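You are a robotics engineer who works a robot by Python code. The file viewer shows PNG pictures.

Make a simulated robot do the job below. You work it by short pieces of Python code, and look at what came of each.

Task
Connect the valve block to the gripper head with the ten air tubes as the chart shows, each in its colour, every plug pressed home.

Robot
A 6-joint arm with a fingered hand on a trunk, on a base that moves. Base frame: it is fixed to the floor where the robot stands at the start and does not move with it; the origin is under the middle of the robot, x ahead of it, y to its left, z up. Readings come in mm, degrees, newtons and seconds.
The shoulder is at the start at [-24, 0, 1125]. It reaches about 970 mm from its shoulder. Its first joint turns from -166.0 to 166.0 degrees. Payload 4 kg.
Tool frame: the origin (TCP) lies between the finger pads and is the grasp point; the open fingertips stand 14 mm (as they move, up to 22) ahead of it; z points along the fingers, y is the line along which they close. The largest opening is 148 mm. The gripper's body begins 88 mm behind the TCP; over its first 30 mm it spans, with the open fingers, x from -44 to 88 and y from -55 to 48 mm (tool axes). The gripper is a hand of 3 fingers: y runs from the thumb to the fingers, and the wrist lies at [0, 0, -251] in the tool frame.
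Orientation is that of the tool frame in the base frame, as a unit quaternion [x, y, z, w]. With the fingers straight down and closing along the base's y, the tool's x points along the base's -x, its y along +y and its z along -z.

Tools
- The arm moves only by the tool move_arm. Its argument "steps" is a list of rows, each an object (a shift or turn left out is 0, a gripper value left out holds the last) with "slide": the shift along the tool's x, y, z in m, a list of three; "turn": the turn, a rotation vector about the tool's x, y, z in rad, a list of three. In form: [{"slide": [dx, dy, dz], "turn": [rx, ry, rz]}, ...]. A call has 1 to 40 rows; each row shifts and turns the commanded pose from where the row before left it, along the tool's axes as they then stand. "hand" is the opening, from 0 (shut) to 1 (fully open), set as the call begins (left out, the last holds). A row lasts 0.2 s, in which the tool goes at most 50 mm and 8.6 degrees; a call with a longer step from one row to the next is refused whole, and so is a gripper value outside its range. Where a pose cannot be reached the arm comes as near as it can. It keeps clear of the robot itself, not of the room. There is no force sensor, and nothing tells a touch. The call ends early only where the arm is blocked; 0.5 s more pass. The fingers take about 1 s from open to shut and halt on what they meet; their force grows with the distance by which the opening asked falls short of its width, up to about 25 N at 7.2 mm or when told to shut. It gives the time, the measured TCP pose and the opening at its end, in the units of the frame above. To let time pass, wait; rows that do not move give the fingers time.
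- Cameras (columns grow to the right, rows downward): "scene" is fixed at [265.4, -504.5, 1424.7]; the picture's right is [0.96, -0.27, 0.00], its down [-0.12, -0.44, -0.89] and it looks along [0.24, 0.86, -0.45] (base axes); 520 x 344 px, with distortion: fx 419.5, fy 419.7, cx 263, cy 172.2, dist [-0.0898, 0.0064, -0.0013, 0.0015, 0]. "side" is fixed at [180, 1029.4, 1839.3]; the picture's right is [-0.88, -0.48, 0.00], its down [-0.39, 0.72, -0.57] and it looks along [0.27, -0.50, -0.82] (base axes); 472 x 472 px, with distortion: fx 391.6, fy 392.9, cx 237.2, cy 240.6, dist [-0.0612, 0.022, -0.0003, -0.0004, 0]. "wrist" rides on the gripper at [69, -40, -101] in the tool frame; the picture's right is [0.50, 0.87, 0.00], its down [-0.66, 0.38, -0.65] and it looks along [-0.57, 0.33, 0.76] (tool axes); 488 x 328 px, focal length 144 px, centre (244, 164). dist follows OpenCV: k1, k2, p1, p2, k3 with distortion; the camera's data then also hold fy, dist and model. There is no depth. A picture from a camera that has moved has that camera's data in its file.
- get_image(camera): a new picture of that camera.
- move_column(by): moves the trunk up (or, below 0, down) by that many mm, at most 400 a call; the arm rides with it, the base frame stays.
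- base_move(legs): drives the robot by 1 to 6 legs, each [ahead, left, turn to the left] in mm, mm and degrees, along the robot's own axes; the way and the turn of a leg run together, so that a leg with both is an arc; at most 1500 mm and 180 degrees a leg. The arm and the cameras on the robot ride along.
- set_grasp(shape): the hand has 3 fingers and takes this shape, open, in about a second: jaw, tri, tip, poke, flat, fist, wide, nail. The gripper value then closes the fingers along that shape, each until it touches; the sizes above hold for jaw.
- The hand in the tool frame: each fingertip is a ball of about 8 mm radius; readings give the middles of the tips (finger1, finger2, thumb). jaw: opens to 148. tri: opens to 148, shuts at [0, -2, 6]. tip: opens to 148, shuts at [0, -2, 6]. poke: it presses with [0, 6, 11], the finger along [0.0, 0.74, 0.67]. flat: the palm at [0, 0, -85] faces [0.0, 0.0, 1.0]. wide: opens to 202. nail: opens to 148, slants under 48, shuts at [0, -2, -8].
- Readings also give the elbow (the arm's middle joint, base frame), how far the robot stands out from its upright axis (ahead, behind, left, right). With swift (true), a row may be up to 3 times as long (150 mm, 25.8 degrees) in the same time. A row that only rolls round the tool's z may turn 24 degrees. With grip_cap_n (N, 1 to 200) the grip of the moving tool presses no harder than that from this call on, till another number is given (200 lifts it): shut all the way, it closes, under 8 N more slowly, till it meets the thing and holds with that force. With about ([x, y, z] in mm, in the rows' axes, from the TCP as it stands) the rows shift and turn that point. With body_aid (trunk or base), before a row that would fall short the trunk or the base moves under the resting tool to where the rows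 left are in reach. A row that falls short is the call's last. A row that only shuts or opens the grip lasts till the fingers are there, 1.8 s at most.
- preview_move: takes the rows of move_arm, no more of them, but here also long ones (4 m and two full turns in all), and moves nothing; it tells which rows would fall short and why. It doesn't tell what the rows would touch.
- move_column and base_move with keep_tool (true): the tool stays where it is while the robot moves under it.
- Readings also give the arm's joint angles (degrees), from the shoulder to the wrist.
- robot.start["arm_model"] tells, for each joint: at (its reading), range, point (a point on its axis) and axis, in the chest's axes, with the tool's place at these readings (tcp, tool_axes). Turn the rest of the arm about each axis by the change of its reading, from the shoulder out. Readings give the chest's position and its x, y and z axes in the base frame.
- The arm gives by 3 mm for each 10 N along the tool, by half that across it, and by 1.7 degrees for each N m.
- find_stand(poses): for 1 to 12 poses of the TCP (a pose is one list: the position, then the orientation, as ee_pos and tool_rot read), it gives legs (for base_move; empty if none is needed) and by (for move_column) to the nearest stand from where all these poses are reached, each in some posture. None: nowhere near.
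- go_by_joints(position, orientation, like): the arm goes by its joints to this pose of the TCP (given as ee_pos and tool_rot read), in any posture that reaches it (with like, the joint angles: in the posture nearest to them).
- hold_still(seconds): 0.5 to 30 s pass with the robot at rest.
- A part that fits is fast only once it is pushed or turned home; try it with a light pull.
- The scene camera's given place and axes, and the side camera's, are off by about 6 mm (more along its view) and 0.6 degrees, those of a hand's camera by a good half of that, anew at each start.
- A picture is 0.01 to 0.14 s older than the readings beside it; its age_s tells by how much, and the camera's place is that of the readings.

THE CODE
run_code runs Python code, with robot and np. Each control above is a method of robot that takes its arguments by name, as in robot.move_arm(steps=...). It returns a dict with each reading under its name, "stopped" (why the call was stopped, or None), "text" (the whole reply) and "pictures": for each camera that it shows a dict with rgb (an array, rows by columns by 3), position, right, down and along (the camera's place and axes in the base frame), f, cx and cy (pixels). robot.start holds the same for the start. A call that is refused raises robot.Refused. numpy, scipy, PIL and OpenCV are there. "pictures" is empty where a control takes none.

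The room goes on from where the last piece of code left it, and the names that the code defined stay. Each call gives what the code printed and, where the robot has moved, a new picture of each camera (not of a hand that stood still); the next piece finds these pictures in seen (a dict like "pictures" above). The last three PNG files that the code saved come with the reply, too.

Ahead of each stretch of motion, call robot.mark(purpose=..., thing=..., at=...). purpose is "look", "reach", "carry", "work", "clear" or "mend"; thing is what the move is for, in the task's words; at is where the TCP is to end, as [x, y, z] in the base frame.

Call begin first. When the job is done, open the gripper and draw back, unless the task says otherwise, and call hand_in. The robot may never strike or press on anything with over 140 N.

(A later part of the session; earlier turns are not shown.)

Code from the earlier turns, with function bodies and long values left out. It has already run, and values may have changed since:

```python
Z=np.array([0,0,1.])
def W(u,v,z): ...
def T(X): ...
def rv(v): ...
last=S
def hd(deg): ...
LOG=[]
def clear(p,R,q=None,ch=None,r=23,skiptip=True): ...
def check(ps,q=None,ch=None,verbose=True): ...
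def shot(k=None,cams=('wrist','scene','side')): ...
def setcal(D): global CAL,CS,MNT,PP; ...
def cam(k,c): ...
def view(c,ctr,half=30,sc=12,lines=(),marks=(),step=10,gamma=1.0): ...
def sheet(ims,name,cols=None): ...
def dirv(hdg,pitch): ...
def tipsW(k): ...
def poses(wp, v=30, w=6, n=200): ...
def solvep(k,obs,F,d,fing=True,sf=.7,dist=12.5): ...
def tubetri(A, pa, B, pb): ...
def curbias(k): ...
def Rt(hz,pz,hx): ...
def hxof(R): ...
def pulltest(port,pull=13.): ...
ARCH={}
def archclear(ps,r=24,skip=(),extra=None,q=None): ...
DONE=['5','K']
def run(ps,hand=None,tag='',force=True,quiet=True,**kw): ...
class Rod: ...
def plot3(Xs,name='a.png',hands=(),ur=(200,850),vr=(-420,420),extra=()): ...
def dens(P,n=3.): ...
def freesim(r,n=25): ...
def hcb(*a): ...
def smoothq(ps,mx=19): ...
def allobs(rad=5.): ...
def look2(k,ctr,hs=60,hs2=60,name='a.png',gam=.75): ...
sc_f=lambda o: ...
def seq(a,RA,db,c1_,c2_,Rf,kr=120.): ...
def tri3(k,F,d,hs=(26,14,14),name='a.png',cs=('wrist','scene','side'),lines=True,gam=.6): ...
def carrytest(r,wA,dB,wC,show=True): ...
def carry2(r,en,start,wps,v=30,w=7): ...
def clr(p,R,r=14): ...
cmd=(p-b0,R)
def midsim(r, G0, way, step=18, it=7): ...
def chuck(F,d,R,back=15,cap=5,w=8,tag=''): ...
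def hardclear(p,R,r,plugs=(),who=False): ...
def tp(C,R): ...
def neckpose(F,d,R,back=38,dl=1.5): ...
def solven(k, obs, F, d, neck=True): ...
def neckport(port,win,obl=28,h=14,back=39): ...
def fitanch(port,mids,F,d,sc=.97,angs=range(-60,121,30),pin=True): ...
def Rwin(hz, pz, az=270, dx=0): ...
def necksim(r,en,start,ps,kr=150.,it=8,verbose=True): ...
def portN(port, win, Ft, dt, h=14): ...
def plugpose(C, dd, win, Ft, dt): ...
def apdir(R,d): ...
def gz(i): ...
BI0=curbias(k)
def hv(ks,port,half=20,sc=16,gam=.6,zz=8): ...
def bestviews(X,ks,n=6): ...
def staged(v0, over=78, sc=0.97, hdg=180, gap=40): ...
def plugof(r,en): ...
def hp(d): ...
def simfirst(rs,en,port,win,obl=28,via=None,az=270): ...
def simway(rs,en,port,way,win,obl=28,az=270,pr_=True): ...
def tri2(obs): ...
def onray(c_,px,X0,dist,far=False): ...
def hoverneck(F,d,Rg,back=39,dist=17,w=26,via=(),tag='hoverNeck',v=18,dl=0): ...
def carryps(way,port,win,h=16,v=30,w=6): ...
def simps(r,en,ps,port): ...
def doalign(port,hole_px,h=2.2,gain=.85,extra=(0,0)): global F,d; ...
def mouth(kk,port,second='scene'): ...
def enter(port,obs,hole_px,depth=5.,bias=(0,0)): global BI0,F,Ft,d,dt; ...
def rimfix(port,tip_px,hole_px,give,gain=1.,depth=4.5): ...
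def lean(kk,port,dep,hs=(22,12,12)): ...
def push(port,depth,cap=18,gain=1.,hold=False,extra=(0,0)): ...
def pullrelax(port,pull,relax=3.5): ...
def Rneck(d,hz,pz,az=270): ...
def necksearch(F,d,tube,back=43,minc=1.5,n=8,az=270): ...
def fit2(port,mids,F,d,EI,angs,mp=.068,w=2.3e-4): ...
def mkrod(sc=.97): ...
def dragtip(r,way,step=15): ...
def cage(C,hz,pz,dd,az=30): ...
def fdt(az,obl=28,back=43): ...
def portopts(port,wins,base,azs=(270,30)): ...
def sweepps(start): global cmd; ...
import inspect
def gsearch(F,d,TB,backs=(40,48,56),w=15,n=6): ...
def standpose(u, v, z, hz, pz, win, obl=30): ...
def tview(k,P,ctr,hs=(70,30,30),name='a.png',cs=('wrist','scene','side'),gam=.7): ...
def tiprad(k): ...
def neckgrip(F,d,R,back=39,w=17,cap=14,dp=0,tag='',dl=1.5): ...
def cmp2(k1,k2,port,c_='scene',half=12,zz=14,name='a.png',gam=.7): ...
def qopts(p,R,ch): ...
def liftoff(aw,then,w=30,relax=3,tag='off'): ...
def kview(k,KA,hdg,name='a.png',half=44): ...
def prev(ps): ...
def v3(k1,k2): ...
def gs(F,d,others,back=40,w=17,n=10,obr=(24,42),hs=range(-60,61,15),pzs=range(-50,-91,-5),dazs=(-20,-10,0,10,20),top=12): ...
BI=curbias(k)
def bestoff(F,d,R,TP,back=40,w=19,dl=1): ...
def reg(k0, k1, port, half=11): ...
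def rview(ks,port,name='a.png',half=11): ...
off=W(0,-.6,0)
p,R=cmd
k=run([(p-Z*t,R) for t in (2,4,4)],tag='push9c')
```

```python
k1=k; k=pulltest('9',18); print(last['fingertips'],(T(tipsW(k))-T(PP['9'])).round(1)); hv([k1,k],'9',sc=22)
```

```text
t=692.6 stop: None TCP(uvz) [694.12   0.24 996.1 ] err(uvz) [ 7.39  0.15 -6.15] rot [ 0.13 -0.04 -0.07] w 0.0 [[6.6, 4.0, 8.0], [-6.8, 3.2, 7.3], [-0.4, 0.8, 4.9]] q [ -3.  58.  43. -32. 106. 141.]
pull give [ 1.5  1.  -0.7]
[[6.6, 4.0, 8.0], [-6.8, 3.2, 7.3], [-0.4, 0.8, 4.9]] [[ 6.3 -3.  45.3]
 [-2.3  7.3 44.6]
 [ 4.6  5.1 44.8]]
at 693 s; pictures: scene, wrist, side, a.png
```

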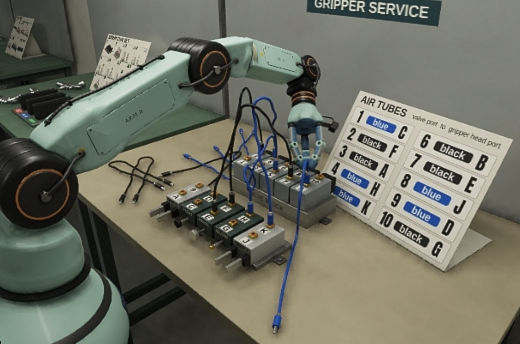

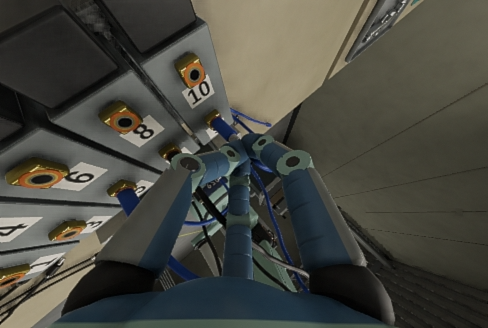

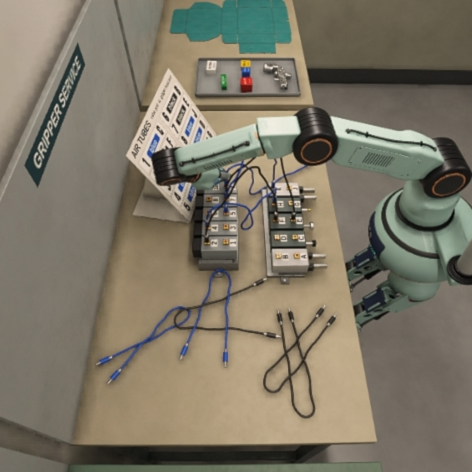

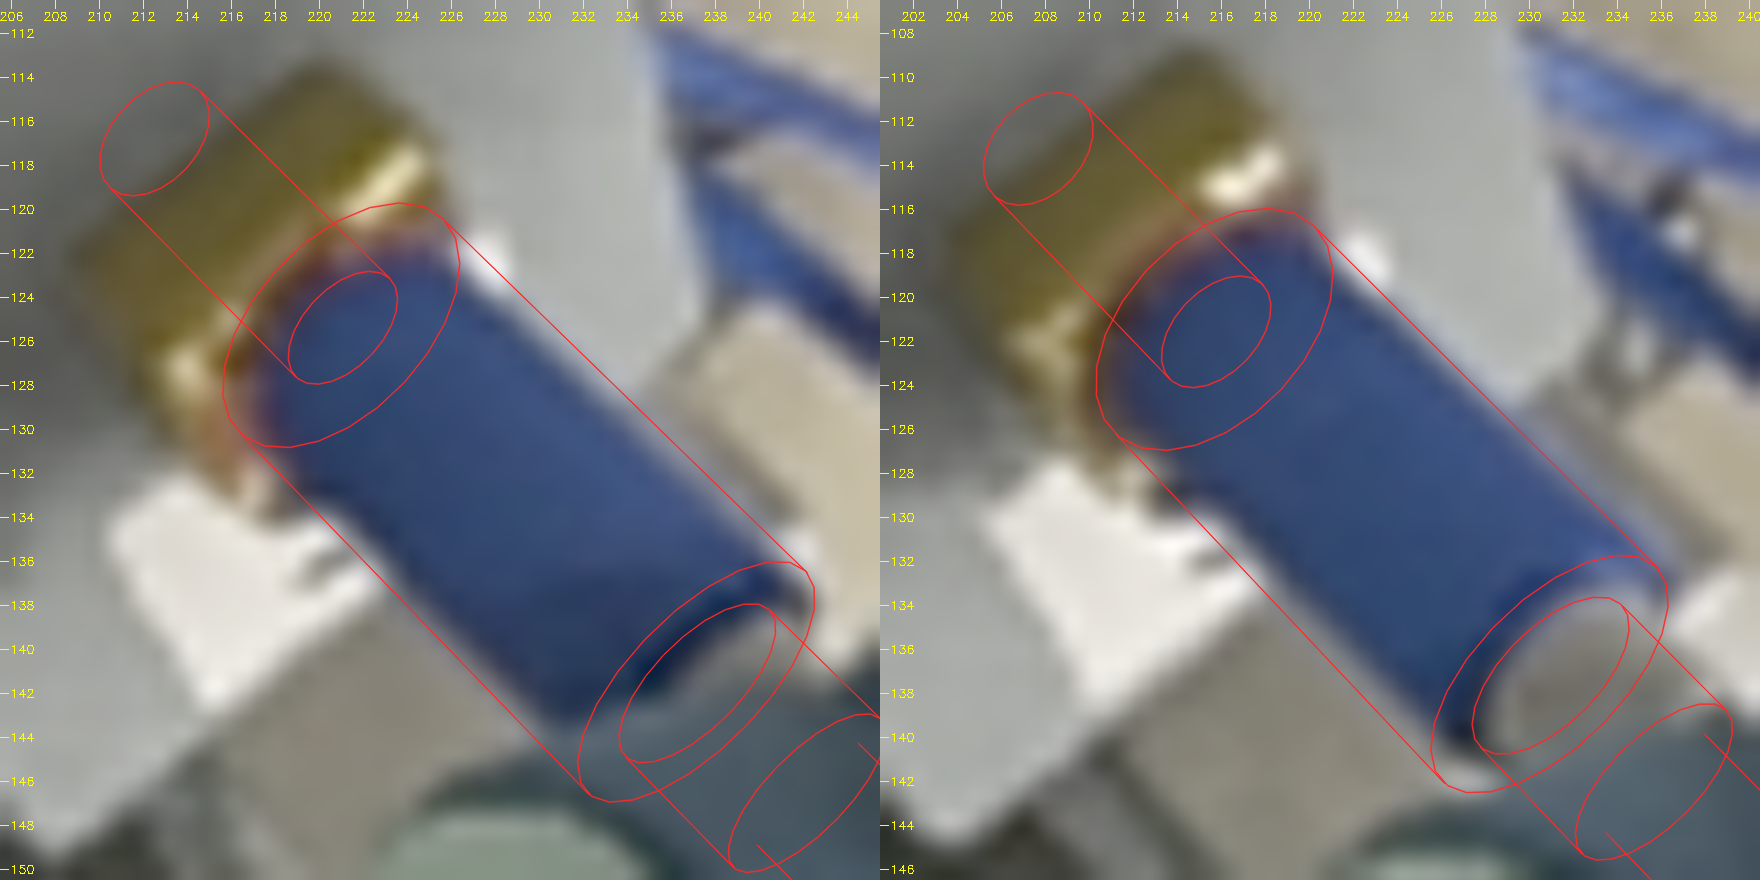

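```python
DONE.append('9')
X2=tri2([(cam(k,'scene'),(275.5,326)),(cam(k,'side'),(311,162))])
p,R=cmd; aw=hd(25); BI=BI0.copy()
robot.mark(purpose='clear',thing='plug in port 9',at=list(map(float,W(600,-150,1130))))
wp=[(p+aw*12+Z*12,R),(p+aw*25+Z*60,R),(W(690,-70,1130)-BI,Rt(222,-62,325)),(W(590,-165,1130)-BI,Rt(220,-78,20))]
ps=smoothq(poses(wp,v=34,w=8)); check(ps); prev(ps); print(archclear(ps,20)); print([round(clear(p_+BI,R_)[0]) for p_,R_ in ps])
```

```text
[ 381.3 -204.1  852. ] [[1.8, -0.7], [0.8, 0.5]]
rows 15 ik True margin -5 maxdq 10 min|j5| 79 clear 46 valve:fing q [26. 20. 79. -8. 79. 46.]
preview: would fall short: row 2, 3 (row 2: joint 5 at its end (1 is at the shoulder); short by 9.0 mm and 0.0 degrees; another posture of the arm reaches the last pose; with body_aid the robot looks for a place from which the rows are in reach) | fingertips at the last pose, as now bent (base frame): [[603.0, 147.0, 1121.0], [593.0, 138.0, 1124.0], [596.0, 145.0, 1125.0]]
[-6, 5, 17, 36, 49, 72, 92, 92, 94, 99, 105, 107, 112, 111, 109]
[42, 55, 69, 87, 105, 122, 135, 150, 165, 182, 200, 207, 216, 221, 224]
at 693 s; pictures: scene, wrist, side
```

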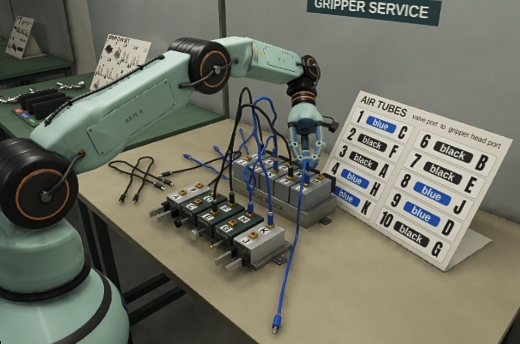

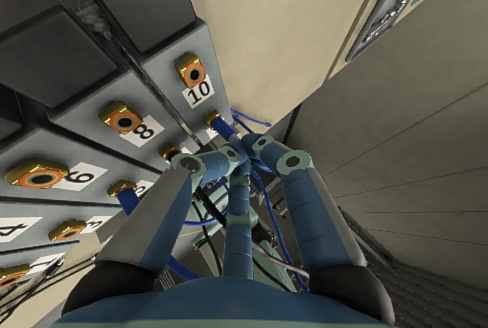

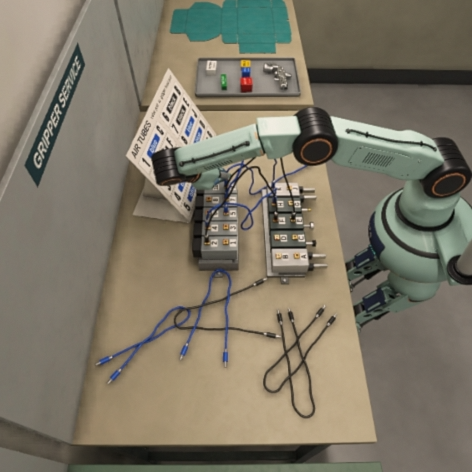

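```python
print(hp(R[:,2]),hxof(R))
wp=[(p+aw*12+Z*12,Rt(226,-46,hxof(R))),(p+aw*26+Z*60,Rt(226,-57,hxof(R))),(W(685,-75,1125)-BI,Rt(222,-70,345)),(W(570,-175,1100)-BI,Rt(220,-80,45))]
ps=smoothq(poses(wp,v=34,w=8)); ok=check(ps); print(archclear(ps,20)); print([round(clear(p_+BI,R_)[0]) for p_,R_ in ps])
if ok[0]:
    run([(p-Z*2,R)]*2,hand=24/148,tag='open9'); ps=smoothq(poses(wp,v=34,w=8)); k=run(ps,tag='off9'); shot(k)
    look2(k,(520,-110,930),hs=70,hs2=110,name='a.png')
```

```text
(227, -43) 313.3000763926095
rows 16 ik True margin 9 maxdq 10 min|j5| 72 clear 49 valve:fing q [29. 19. 87. -6. 72. 18.]
[-5, 12, 25, 35, 53, 75, 76, 76, 79, 88, 98, 98, 88, 82, 81, 80]
[45, 68, 90, 105, 117, 129, 142, 156, 173, 191, 195, 200, 207, 206, 205, 204]
t=693.5 stop: None TCP(uvz) [694.82  -0.96 995.3 ] err(uvz) [ 8.09 -1.05 -4.95] rot [-0.06  0.13 -0.33] w 25.4 [[18.0, 9.6, 5.8], [-18.7, 10.5, 5.0], [0.0, -20.1, 5.8]] q [ -3.  58.  43. -32. 106. 141.]
t=697.4 stop: None TCP(uvz) [ 570.6  -174.92 1100.4 ] err(uvz) [ 6.56 -1.37 -4.21] rot [-0.17  0.01  0.21] w 24.6 [[18.0, 9.6, 5.8], [-18.6, 10.0, 6.1], [0.0, -20.1, 5.8]] q [28. 20. 86. -6. 71. 18.]
at 697 s; pictures: scene, wrist, side, a.png
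```

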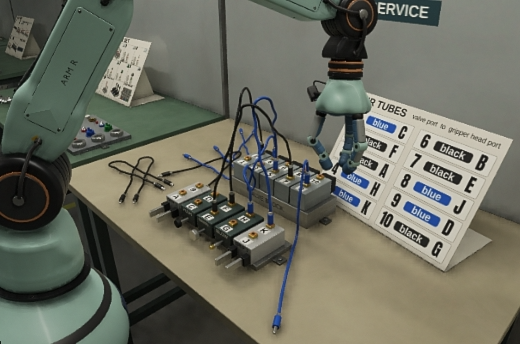

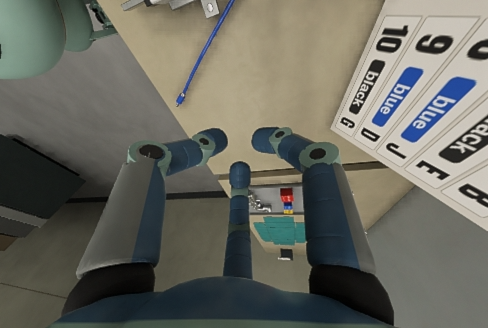

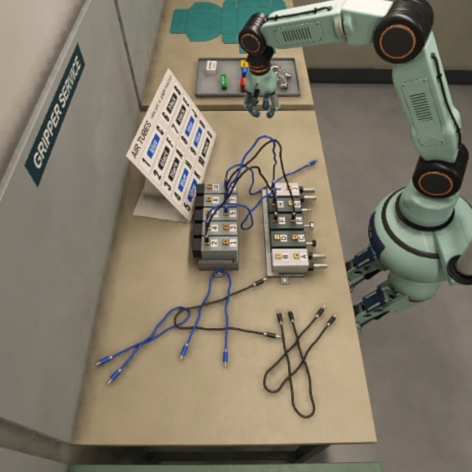

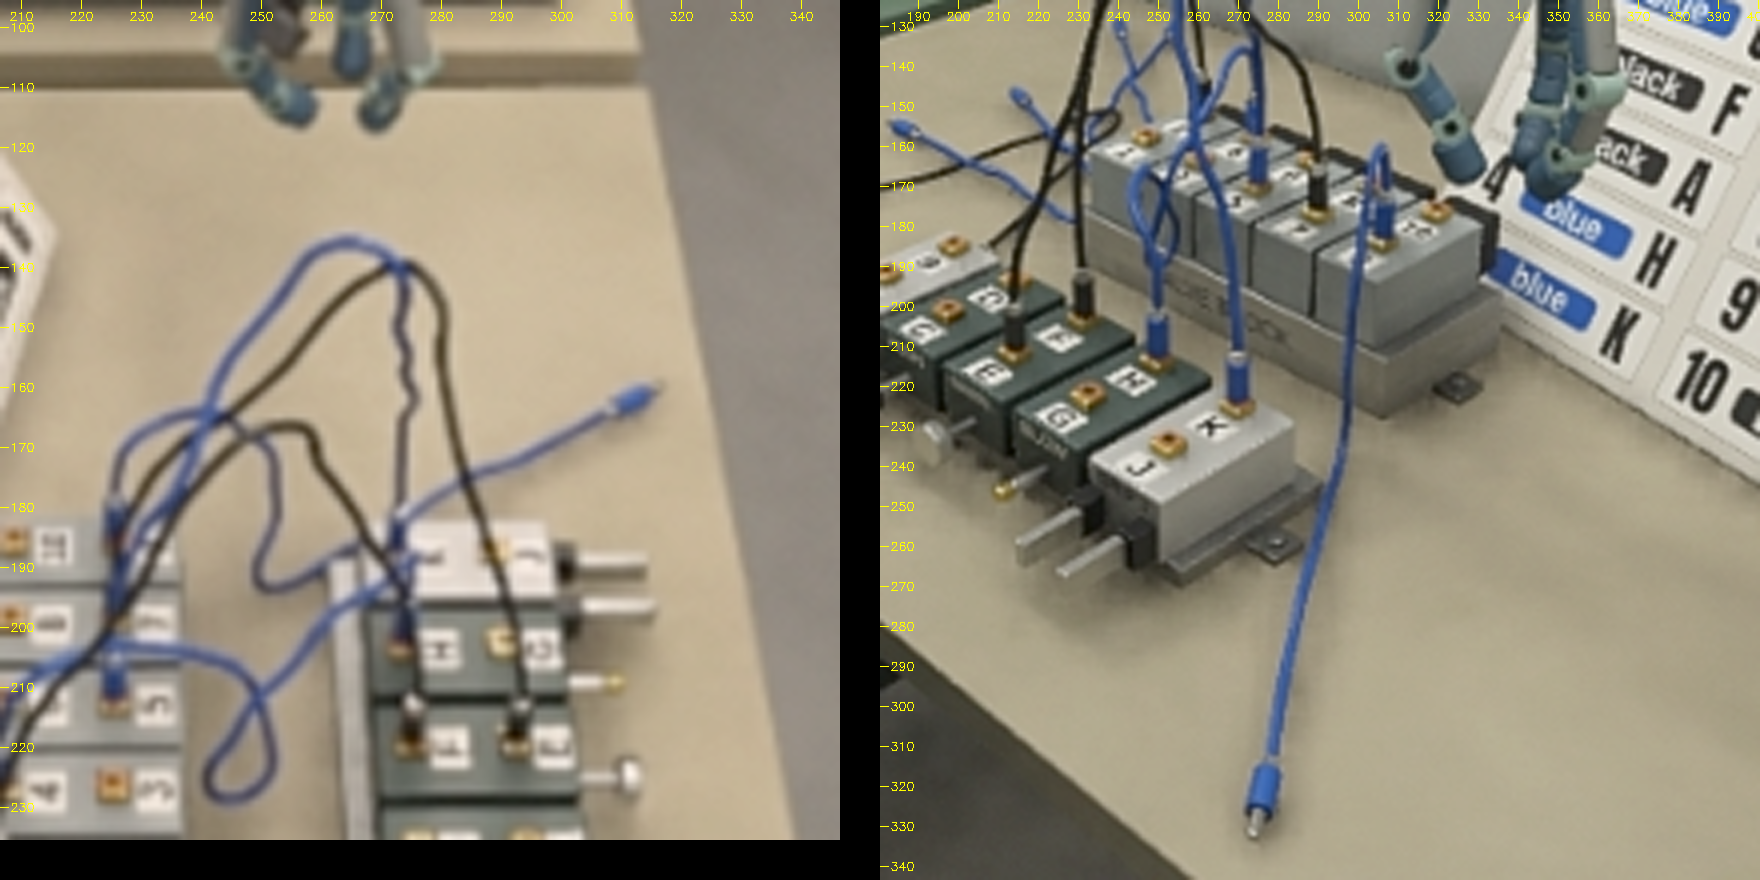

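```python
cw,cs,ci=cam(k,'wrist'),cam(k,'scene'),cam(k,'side')
F=X2.copy(); d=dirv(215,-5); tri3(k,F,d,hs=(16,20,14),lines=False)
t9=tubetri(ci,[(307,164.5),(300,168.5),(292,172.5),(282,176),(274,182),(264,187.5),(255,192.5),(250,192),(250,187),(252,180),(251,171),(246,166),(238,164),(229,168),(226,176)],cs,[(278.5,312),(281,295),(286,273),(292,250),(296,238),(298,215),(300,195),(302,175),(303,165),(305.5,160),(307,165),(307,171)])
```

```text
wrist {'tip': (179.3, 103.6), 'front': (181.1, 99.8), 'rear': (184.7, 92.7), 'end': (185.7, 90.6)}
scene {'tip': (276.0, 331.8), 'front': (277.3, 325.3), 'rear': (279.3, 314.5), 'end': (279.8, 311.5)}
side {'tip': (314.6, 161.2), 'front': (311.8, 162.5), 'rear': (306.8, 164.9), 'end': (305.4, 165.5)}
(307, 164.5) [ 401. -188.  858.] 0.1
(300, 168.5) [ 428. -168.  859.] 0.1
(292, 172.5) [ 459. -146.  861.] 0.1
(282, 176) [ 496. -122.  869.] 0.3
(274, 182) [ 524. -104.  859.] 0.3
(264, 187.5) [559. -80. 858.] 0.2
(255, 192.5) [590. -61. 855.] 0.2
(250, 192) [608. -50. 870.] 0.0
(250, 187) [609. -51. 894.] 0.1
(252, 180) [603. -56. 921.] 0.2
(251, 171) [607. -56. 962.] 0.2
(246, 166) [624. -45. 994.] 0.0
(238, 164) [ 648.  -40. 1008.] 0.1
(229, 168) [ 675.  -15. 1016.] 1.2
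(226, 176) [684.   0. 998.] 0.1
at 697 s; pictures: a.png
```

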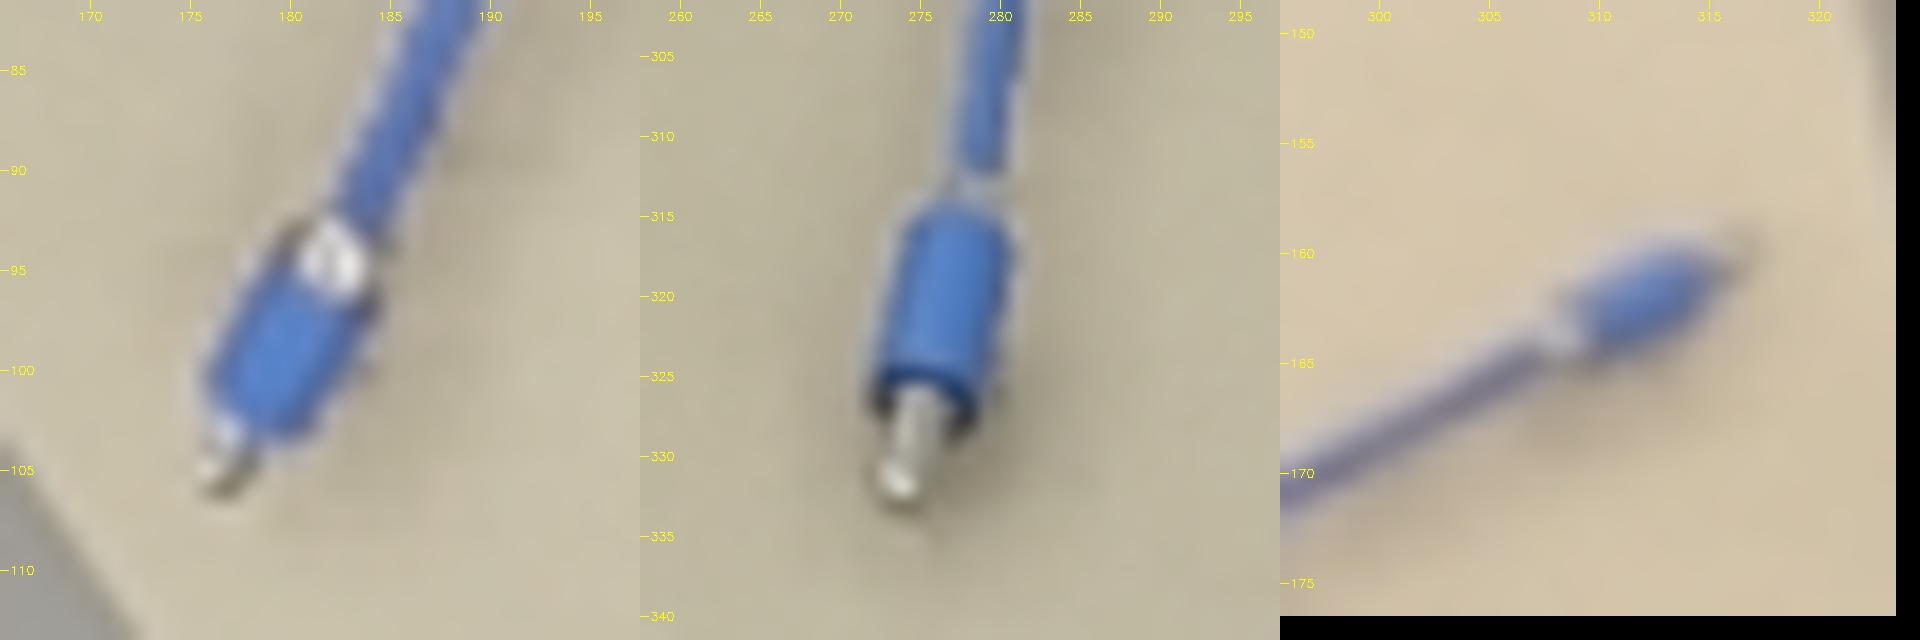

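```python
F,d=solvep(k,[('wrist','tip',(176.6,105.7)),('wrist','front',(178.5,101.7)),('wrist','rear',(182,95)),('scene','tip',(273.6,331.7)),('scene','front',(275.3,326.5)),('scene','rear',(277.7,316)),('side','front',(314.5,160.8)),('side','rear',(309.3,163.3))],F,d,fing=False); print(T(F).round(1),hp(d))
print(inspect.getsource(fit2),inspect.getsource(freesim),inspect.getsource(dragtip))
import ast
src=[inspect.getsource(getattr(Rod,m)) for m in dir(Rod) if not m.startswith('__') or m=='__init__']; print('\n'.join(src))
```

```text
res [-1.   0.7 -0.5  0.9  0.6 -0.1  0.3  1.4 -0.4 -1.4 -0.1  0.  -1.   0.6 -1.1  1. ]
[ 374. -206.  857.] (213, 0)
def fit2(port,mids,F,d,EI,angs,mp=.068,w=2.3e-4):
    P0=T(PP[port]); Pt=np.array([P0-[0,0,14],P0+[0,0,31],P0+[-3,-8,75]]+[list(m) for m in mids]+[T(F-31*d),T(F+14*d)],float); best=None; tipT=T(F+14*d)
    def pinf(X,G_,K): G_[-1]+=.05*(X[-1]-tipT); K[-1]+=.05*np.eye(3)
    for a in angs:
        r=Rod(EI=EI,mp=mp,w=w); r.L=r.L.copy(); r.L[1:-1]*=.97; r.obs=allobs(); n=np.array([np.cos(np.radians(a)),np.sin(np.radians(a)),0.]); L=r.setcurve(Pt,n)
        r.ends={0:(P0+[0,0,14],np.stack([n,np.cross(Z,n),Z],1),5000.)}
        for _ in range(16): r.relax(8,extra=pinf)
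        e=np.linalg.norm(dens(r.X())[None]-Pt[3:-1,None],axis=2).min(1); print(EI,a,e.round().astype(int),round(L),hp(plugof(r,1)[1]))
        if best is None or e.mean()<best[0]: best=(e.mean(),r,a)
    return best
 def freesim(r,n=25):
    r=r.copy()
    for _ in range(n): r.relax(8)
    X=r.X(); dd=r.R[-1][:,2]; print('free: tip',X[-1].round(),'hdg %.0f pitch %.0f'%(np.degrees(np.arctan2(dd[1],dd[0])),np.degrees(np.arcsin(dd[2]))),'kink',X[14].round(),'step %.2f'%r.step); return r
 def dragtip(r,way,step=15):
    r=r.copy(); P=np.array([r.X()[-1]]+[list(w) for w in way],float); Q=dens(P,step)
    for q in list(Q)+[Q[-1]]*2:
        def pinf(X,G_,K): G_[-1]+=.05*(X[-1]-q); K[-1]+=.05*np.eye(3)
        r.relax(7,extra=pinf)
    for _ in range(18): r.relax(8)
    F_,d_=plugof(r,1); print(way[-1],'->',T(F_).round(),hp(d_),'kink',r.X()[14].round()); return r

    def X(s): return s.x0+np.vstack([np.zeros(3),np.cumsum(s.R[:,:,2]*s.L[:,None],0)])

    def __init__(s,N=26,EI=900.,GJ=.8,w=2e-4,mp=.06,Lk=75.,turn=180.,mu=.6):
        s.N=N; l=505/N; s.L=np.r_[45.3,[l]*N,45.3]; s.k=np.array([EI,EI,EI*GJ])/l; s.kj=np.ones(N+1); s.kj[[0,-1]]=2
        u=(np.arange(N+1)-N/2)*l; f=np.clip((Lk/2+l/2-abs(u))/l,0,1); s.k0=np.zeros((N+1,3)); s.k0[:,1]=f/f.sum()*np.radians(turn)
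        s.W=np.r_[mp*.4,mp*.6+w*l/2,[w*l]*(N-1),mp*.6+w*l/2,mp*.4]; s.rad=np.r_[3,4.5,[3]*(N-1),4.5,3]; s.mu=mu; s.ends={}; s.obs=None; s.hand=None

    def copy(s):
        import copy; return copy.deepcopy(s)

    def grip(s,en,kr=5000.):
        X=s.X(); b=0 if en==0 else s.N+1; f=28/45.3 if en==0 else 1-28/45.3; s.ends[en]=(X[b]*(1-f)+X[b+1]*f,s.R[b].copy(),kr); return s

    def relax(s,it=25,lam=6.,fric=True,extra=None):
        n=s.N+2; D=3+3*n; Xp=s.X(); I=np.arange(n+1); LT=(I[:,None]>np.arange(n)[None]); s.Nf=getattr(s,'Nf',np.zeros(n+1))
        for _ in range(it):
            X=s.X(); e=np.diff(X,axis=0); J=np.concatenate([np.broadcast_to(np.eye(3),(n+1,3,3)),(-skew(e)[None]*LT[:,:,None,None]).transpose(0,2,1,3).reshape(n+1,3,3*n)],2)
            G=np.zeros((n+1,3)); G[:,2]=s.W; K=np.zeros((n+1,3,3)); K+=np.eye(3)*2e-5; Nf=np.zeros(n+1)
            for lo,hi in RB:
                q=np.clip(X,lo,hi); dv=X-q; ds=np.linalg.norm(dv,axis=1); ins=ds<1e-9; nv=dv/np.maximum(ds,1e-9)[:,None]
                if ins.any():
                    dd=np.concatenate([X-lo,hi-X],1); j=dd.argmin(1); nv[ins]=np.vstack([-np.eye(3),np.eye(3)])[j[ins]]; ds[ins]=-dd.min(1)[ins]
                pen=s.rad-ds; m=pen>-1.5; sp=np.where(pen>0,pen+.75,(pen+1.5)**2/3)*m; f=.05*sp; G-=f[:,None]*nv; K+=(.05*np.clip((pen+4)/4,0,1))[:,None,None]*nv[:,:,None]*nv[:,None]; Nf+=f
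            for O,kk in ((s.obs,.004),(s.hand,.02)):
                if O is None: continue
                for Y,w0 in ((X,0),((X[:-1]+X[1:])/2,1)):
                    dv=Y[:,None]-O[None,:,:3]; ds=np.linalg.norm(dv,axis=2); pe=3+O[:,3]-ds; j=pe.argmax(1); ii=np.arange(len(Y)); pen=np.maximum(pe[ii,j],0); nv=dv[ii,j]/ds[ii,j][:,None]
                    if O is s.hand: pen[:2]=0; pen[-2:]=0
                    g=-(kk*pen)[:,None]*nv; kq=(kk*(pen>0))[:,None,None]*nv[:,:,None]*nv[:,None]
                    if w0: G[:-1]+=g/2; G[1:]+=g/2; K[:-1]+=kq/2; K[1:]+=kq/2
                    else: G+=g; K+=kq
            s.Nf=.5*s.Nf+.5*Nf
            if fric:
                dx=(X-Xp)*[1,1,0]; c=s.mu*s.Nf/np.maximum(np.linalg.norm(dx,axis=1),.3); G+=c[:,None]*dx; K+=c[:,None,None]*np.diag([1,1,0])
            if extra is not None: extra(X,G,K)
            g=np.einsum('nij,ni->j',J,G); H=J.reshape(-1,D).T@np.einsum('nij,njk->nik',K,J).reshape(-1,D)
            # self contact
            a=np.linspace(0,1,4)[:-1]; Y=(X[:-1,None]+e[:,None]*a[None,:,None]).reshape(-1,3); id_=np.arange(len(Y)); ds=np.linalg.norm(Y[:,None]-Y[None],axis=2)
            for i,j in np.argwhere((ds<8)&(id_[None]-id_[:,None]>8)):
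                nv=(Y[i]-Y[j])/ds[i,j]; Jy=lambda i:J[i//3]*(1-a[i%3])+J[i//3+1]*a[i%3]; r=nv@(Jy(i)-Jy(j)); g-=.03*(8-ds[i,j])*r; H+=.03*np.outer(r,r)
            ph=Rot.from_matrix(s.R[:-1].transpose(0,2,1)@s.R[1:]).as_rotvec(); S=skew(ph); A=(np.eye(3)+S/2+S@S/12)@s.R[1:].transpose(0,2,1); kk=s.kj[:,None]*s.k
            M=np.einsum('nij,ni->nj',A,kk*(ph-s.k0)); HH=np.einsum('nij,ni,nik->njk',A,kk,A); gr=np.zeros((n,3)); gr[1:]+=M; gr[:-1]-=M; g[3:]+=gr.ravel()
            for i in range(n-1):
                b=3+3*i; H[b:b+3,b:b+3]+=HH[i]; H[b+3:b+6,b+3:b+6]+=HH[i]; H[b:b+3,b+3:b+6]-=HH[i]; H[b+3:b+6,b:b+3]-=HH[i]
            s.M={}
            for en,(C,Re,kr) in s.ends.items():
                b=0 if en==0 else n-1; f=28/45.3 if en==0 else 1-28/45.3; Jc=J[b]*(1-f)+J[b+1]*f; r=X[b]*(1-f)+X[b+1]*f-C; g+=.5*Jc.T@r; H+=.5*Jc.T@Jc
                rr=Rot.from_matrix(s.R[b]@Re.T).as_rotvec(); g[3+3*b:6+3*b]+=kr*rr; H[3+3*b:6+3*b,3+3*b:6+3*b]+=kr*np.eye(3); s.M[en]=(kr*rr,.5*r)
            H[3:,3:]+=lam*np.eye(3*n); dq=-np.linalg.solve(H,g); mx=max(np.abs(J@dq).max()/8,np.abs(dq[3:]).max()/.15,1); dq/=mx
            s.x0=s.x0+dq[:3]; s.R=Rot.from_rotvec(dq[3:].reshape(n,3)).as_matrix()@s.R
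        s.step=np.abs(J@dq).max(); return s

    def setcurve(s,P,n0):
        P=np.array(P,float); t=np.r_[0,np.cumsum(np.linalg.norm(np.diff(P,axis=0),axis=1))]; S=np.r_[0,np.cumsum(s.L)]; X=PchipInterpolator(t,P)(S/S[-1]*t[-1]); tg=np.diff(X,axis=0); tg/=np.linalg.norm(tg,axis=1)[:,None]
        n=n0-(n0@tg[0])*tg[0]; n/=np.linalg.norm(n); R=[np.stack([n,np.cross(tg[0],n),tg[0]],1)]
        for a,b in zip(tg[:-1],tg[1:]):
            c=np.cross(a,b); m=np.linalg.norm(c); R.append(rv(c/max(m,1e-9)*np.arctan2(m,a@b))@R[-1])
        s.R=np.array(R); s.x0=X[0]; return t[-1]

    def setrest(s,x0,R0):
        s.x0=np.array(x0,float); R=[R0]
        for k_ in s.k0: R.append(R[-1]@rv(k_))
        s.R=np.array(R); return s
at 697 s; pictures: none, as the robot has not moved
```

```python
ARCH0=dict(ARCH)
def fit3(port,mids,F,d,angs,kink=None):
    P0=T(PP[port]); Pt=np.array([P0-[0,0,14],P0+[0,0,31]]+[list(m) for m in mids]+[T(F-31*d),T(F+14*d)],float); out={}; tipT=T(F+14*d)
    for a in angs:
        r=mkrod(); r.obs=allobs(); n=np.array([np.cos(np.radians(a)),np.sin(np.radians(a)),0.]); L=r.setcurve(Pt,n); X0=r.X().copy()
        r.ends={0:(P0+[0,0,14],np.stack([n,np.cross(Z,n),Z],1),5000.)}
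        def pinall(X,G_,K): G_+=.02*(X-X0); K+=.02*np.eye(3)
        def pinf(X,G_,K): G_[-1]+=.05*(X[-1]-tipT); K[-1]+=.05*np.eye(3)
        for _ in range(10): r.relax(8,extra=pinall,lam=2.)
        for _ in range(14): r.relax(8,extra=pinf)
        e=np.linalg.norm(dens(r.X())[None]-Pt[2:-1,None],axis=2).min(1); print(a,round(e.mean(),1),e.round().astype(int),round(L),hp(plugof(r,1)[1])); out[a]=r
    return out
mids=[(684,-6,998),(672,-20,1014),(648,-38,1009),(624,-47,994),(607,-56,962),(603,-56,921),(607,-52,894),(606,-52,868),(590,-61,855),(559,-80,856),(524,-104,859),(496,-122,862),(459,-146,860),(428,-168,858)]
fits=fit3('9',mids,F,d,(0,45,90,120,150,180,240,300))
```

```text
0 19.4 [ 4  5 17 20 25 31 36 38 34 27 22 15  9  5  3] 577 (216, -4)
45 28.9 [ 5  1 11 21 30 40 47 54 55 50 40 32 23 15  7] 577 (205, -5)
90 55.1 [  5   4  19  38  59  84 100 114 111  93  71  55  38  24  12] 577 (200, -11)
120 58.8 [  5   4  21  41  66  96 100 114 122 101  76  58  40  25  13] 577 (200, -12)
150 60.7 [  5   5  22  44  70  97 100 114 128 106  79  60  41  26  13] 577 (201, -14)
180 62.0 [  5   5  23  45  73  97 100 114 133 110  82  62  42  27  14] 577 (201, -14)
240 29.2 [ 4  8 23 31 45 60 51 52 48 38 30 21 14  9  5] 577 (214, -7)
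300 25.3 [ 4  7 20 27 37 49 50 47 41 31 26 18 12  7  4] 577 (214, -6)
at 697 s; pictures: none, as the robot has not moved
```

```python
sheet([view(cam(kk,'wrist'),(238,155),50,6,gamma=.7,step=10) for kk in (252,253,254)]+[view(cam(kk,'wrist'),(238,155),50,6,gamma=.7,step=10) for kk in (131,132,178) if 'wrist' in LOG[kk]['pics']],'a.png',3)
kk=[i for i,L in enumerate(LOG) if L['tag']=='carryK9'][0]
sheet([view(cam(kk,'scene'),(222,175),44,11,gamma=.7,step=10),view(cam(kk+1,'scene'),(312,268),32,15,gamma=.7,step=10)],'b.png',2)
for i in (252,253,254): print(LOG[i]['tag'],LOG[i]['r']['fingertips'],T(tipsW(i))[:,2].round(1))
```

```text
downK [[15.0, 8.5, -7.6], [-15.0, 9.8, -8.0], [0.3, -17.6, -8.4]] [856.3 856.6 857.1]
shutK [[9.0, 4.7, -6.9], [-8.7, 4.2, -6.7], [-0.1, -10.2, -7.1]] [857.1 856.9 857.3]
liftK [[9.9, 6.3, -7.1], [-8.7, 4.2, -6.7], [-0.1, -10.2, -7.1]] [888.3 887.8 888.3]
at 697 s; pictures: a.png, b.png
```

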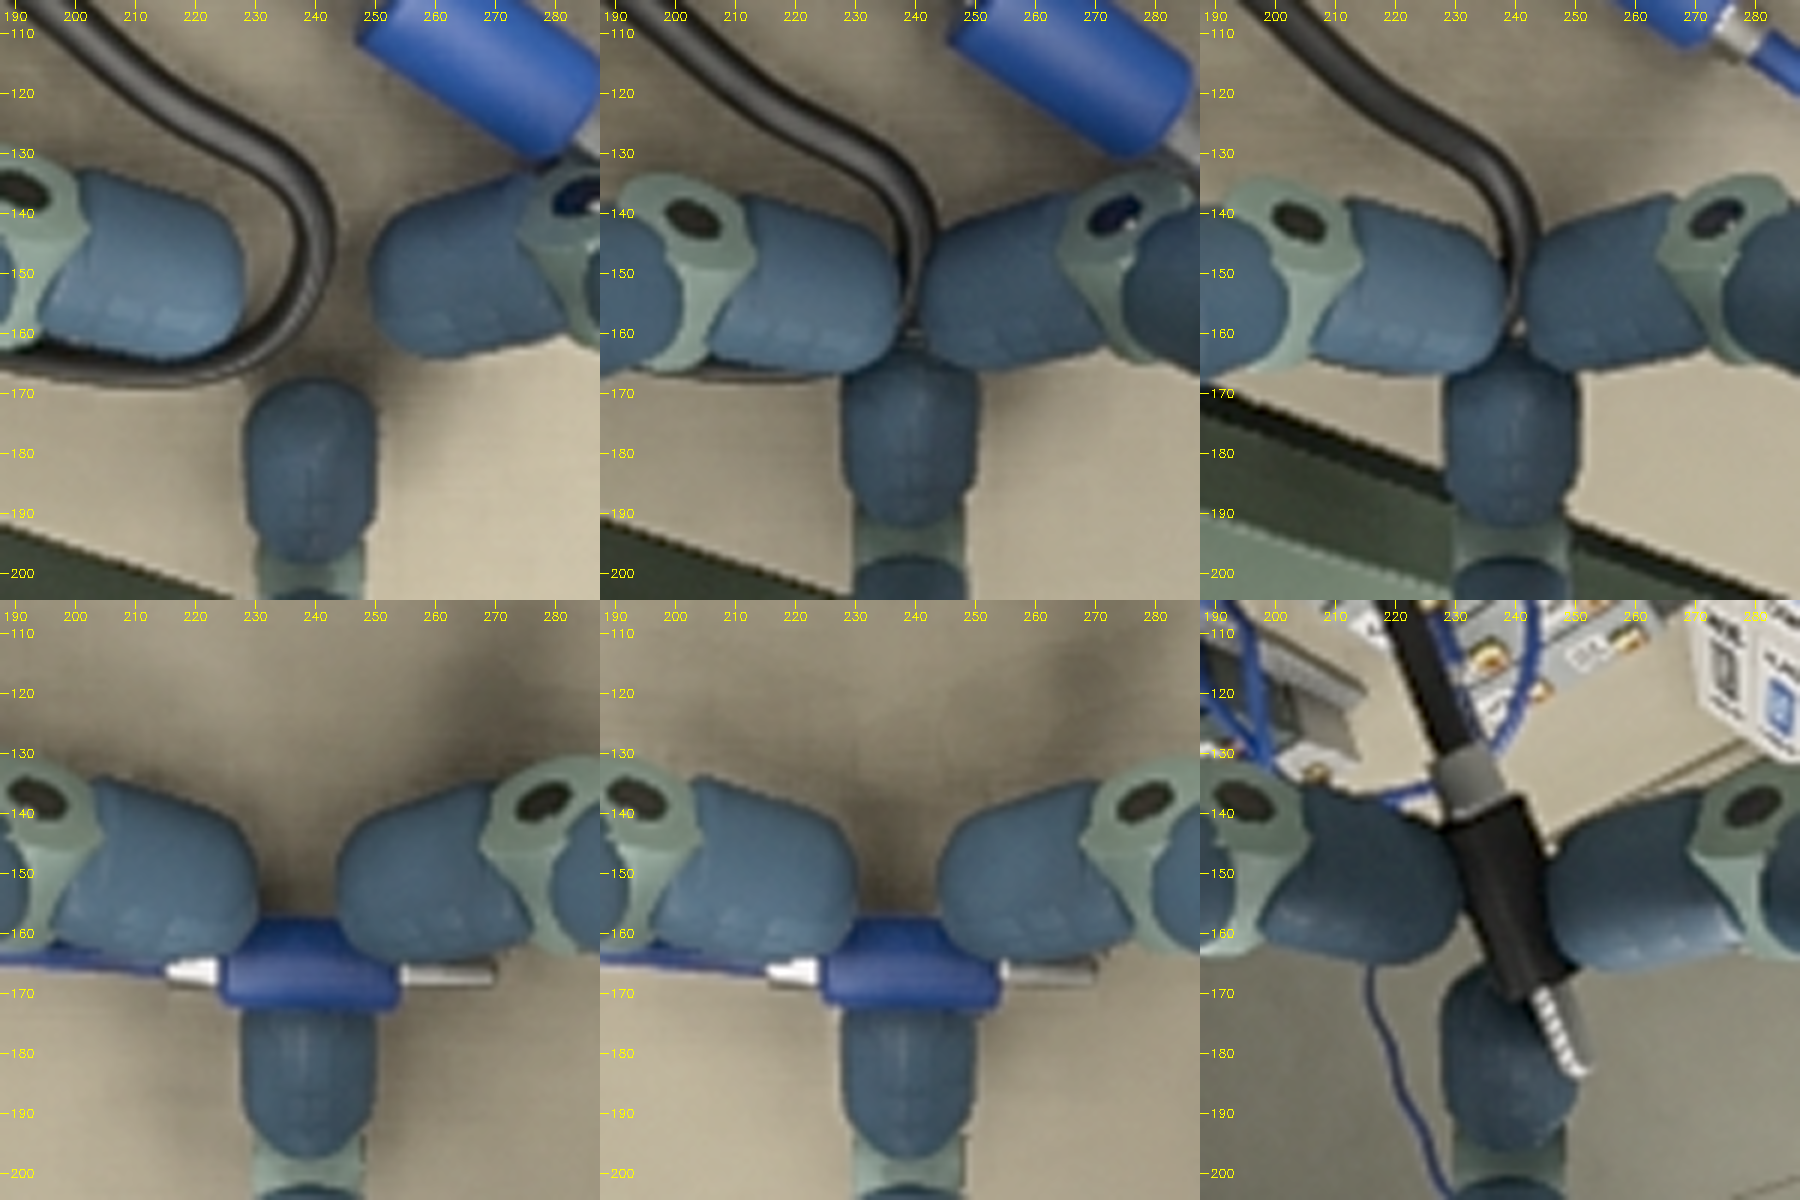

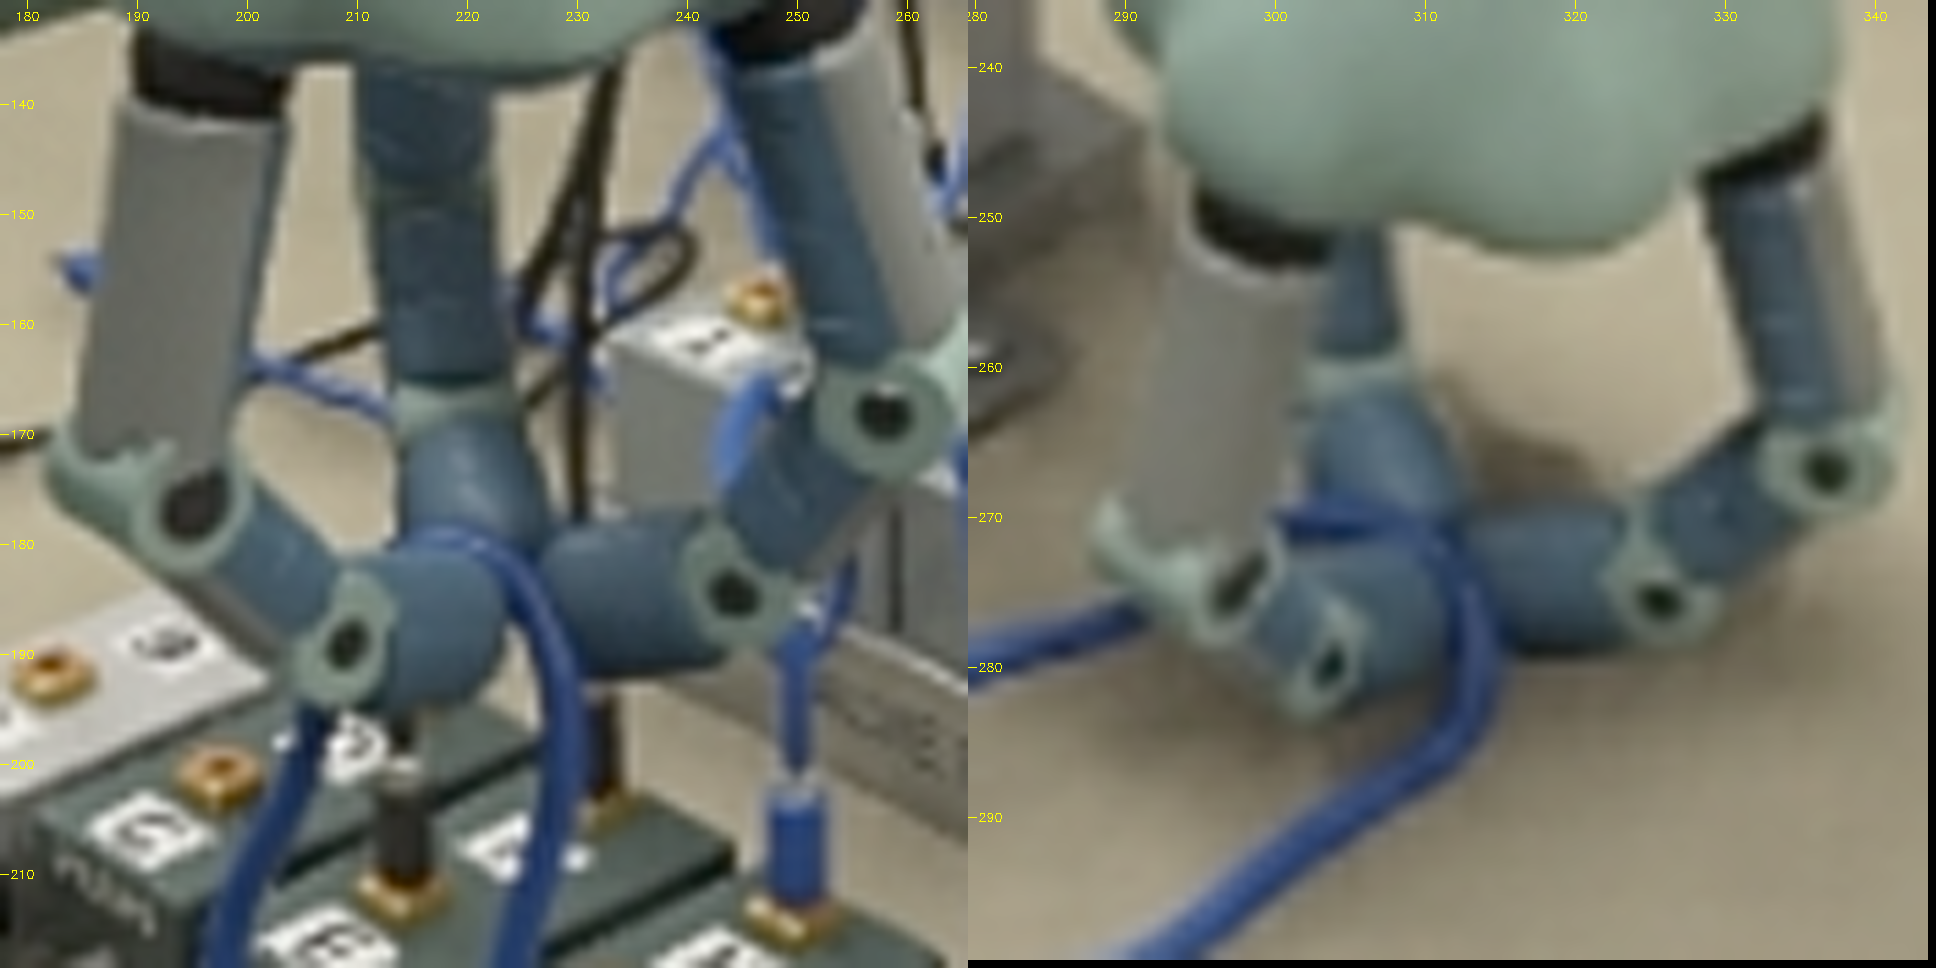

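```python
def fit4(port,mids,F,d,a,GJ,sgn=0,**kw):
    P0=T(PP[port]); Pt=np.array([P0-[0,0,14],P0+[0,0,31]]+[list(m) for m in mids]+[T(F-31*d),T(F+14*d)],float); tipT=T(F+14*d)
    r=Rod(EI=kw.get('EI',750),mp=.068,w=kw.get('w',2.3e-4),GJ=GJ,Lk=kw.get('Lk',75.)); r.L=r.L.copy(); r.L[1:-1]*=.97; r.obs=allobs(); n=np.array([np.cos(np.radians(a)),np.sin(np.radians(a)),0.]); r.setcurve(Pt,n); X0=r.X().copy()
    r.ends={0:(P0+[0,0,14],np.stack([n,np.cross(Z,n),Z],1),5000.)}
    if sgn:
        for i in range(len(r.R)): r.R[i]=r.R[i]@rv(Z*np.radians(sgn*min(1,i/12)))
    def pinall(X,G_,K): G_+=.02*(X-X0); K+=.02*np.eye(3)
    def pinf(X,G_,K): G_[-1]+=.05*(X[-1]-tipT); K[-1]+=.05*np.eye(3)
    for _ in range(10): r.relax(8,extra=pinall,lam=2.)
    for _ in range(16): r.relax(8,extra=pinf,lam=3.)
    e=np.linalg.norm(dens(r.X())[None]-Pt[2:-1,None],axis=2).min(1); print(a,GJ,sgn,kw,round(e.mean(),1),e.round().astype(int),hp(plugof(r,1)[1])); return r
HS={}
for a,GJ,sg,kw in ((335,.8,40,{}),(20,.8,0,{}),(160,.15,-125,{}),(160,.05,-125,{}),(335,.8,40,dict(EI=500)),(160,.3,-125,dict(EI=500)),(160,.8,-125,dict(EI=400))):
    HS[a,GJ,kw.get('EI',750)]=fit4('9',mids,F,d,a,GJ,sg,**kw)
plot3([r.X() for r in HS.values()][:5]+[np.array(mids,float)],ur=(250,850))
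```

```text
335 0.8 40 {} 22.0 [ 4  6 18 23 31 40 45 43 37 28 23 15  9  5  3] (215, -5)
20 0.8 0 {} 17.3 [ 4  5 15 17 21 24 27 31 30 26 23 16 10  6  4] (218, -4)
160 0.15 -125 {} 59.8 [  5   5  24  46  75  97 100 114 122 101  75  57  38  24  12] (201, -12)
160 0.05 -125 {} 62.6 [  5   6  28  52  83  97 100 114 128 106  79  60  41  26  13] (198, -10)
335 0.8 40 {'EI': 500} 10.7 [ 4  5 13 12 16 19 21 18  8  6  9  9  9  7  3] (210, 1)
160 0.3 -125 {'EI': 500} 41.6 [ 5  4 16 33 53 78 83 84 79 65 46 34 23 14  7] (205, 0)
160 0.8 -125 {'EI': 400} 43.1 [ 6  6 17 35 52 74 90 93 85 67 46 34 22 14  6] (206, 1)
at 697 s; pictures: a.png
```

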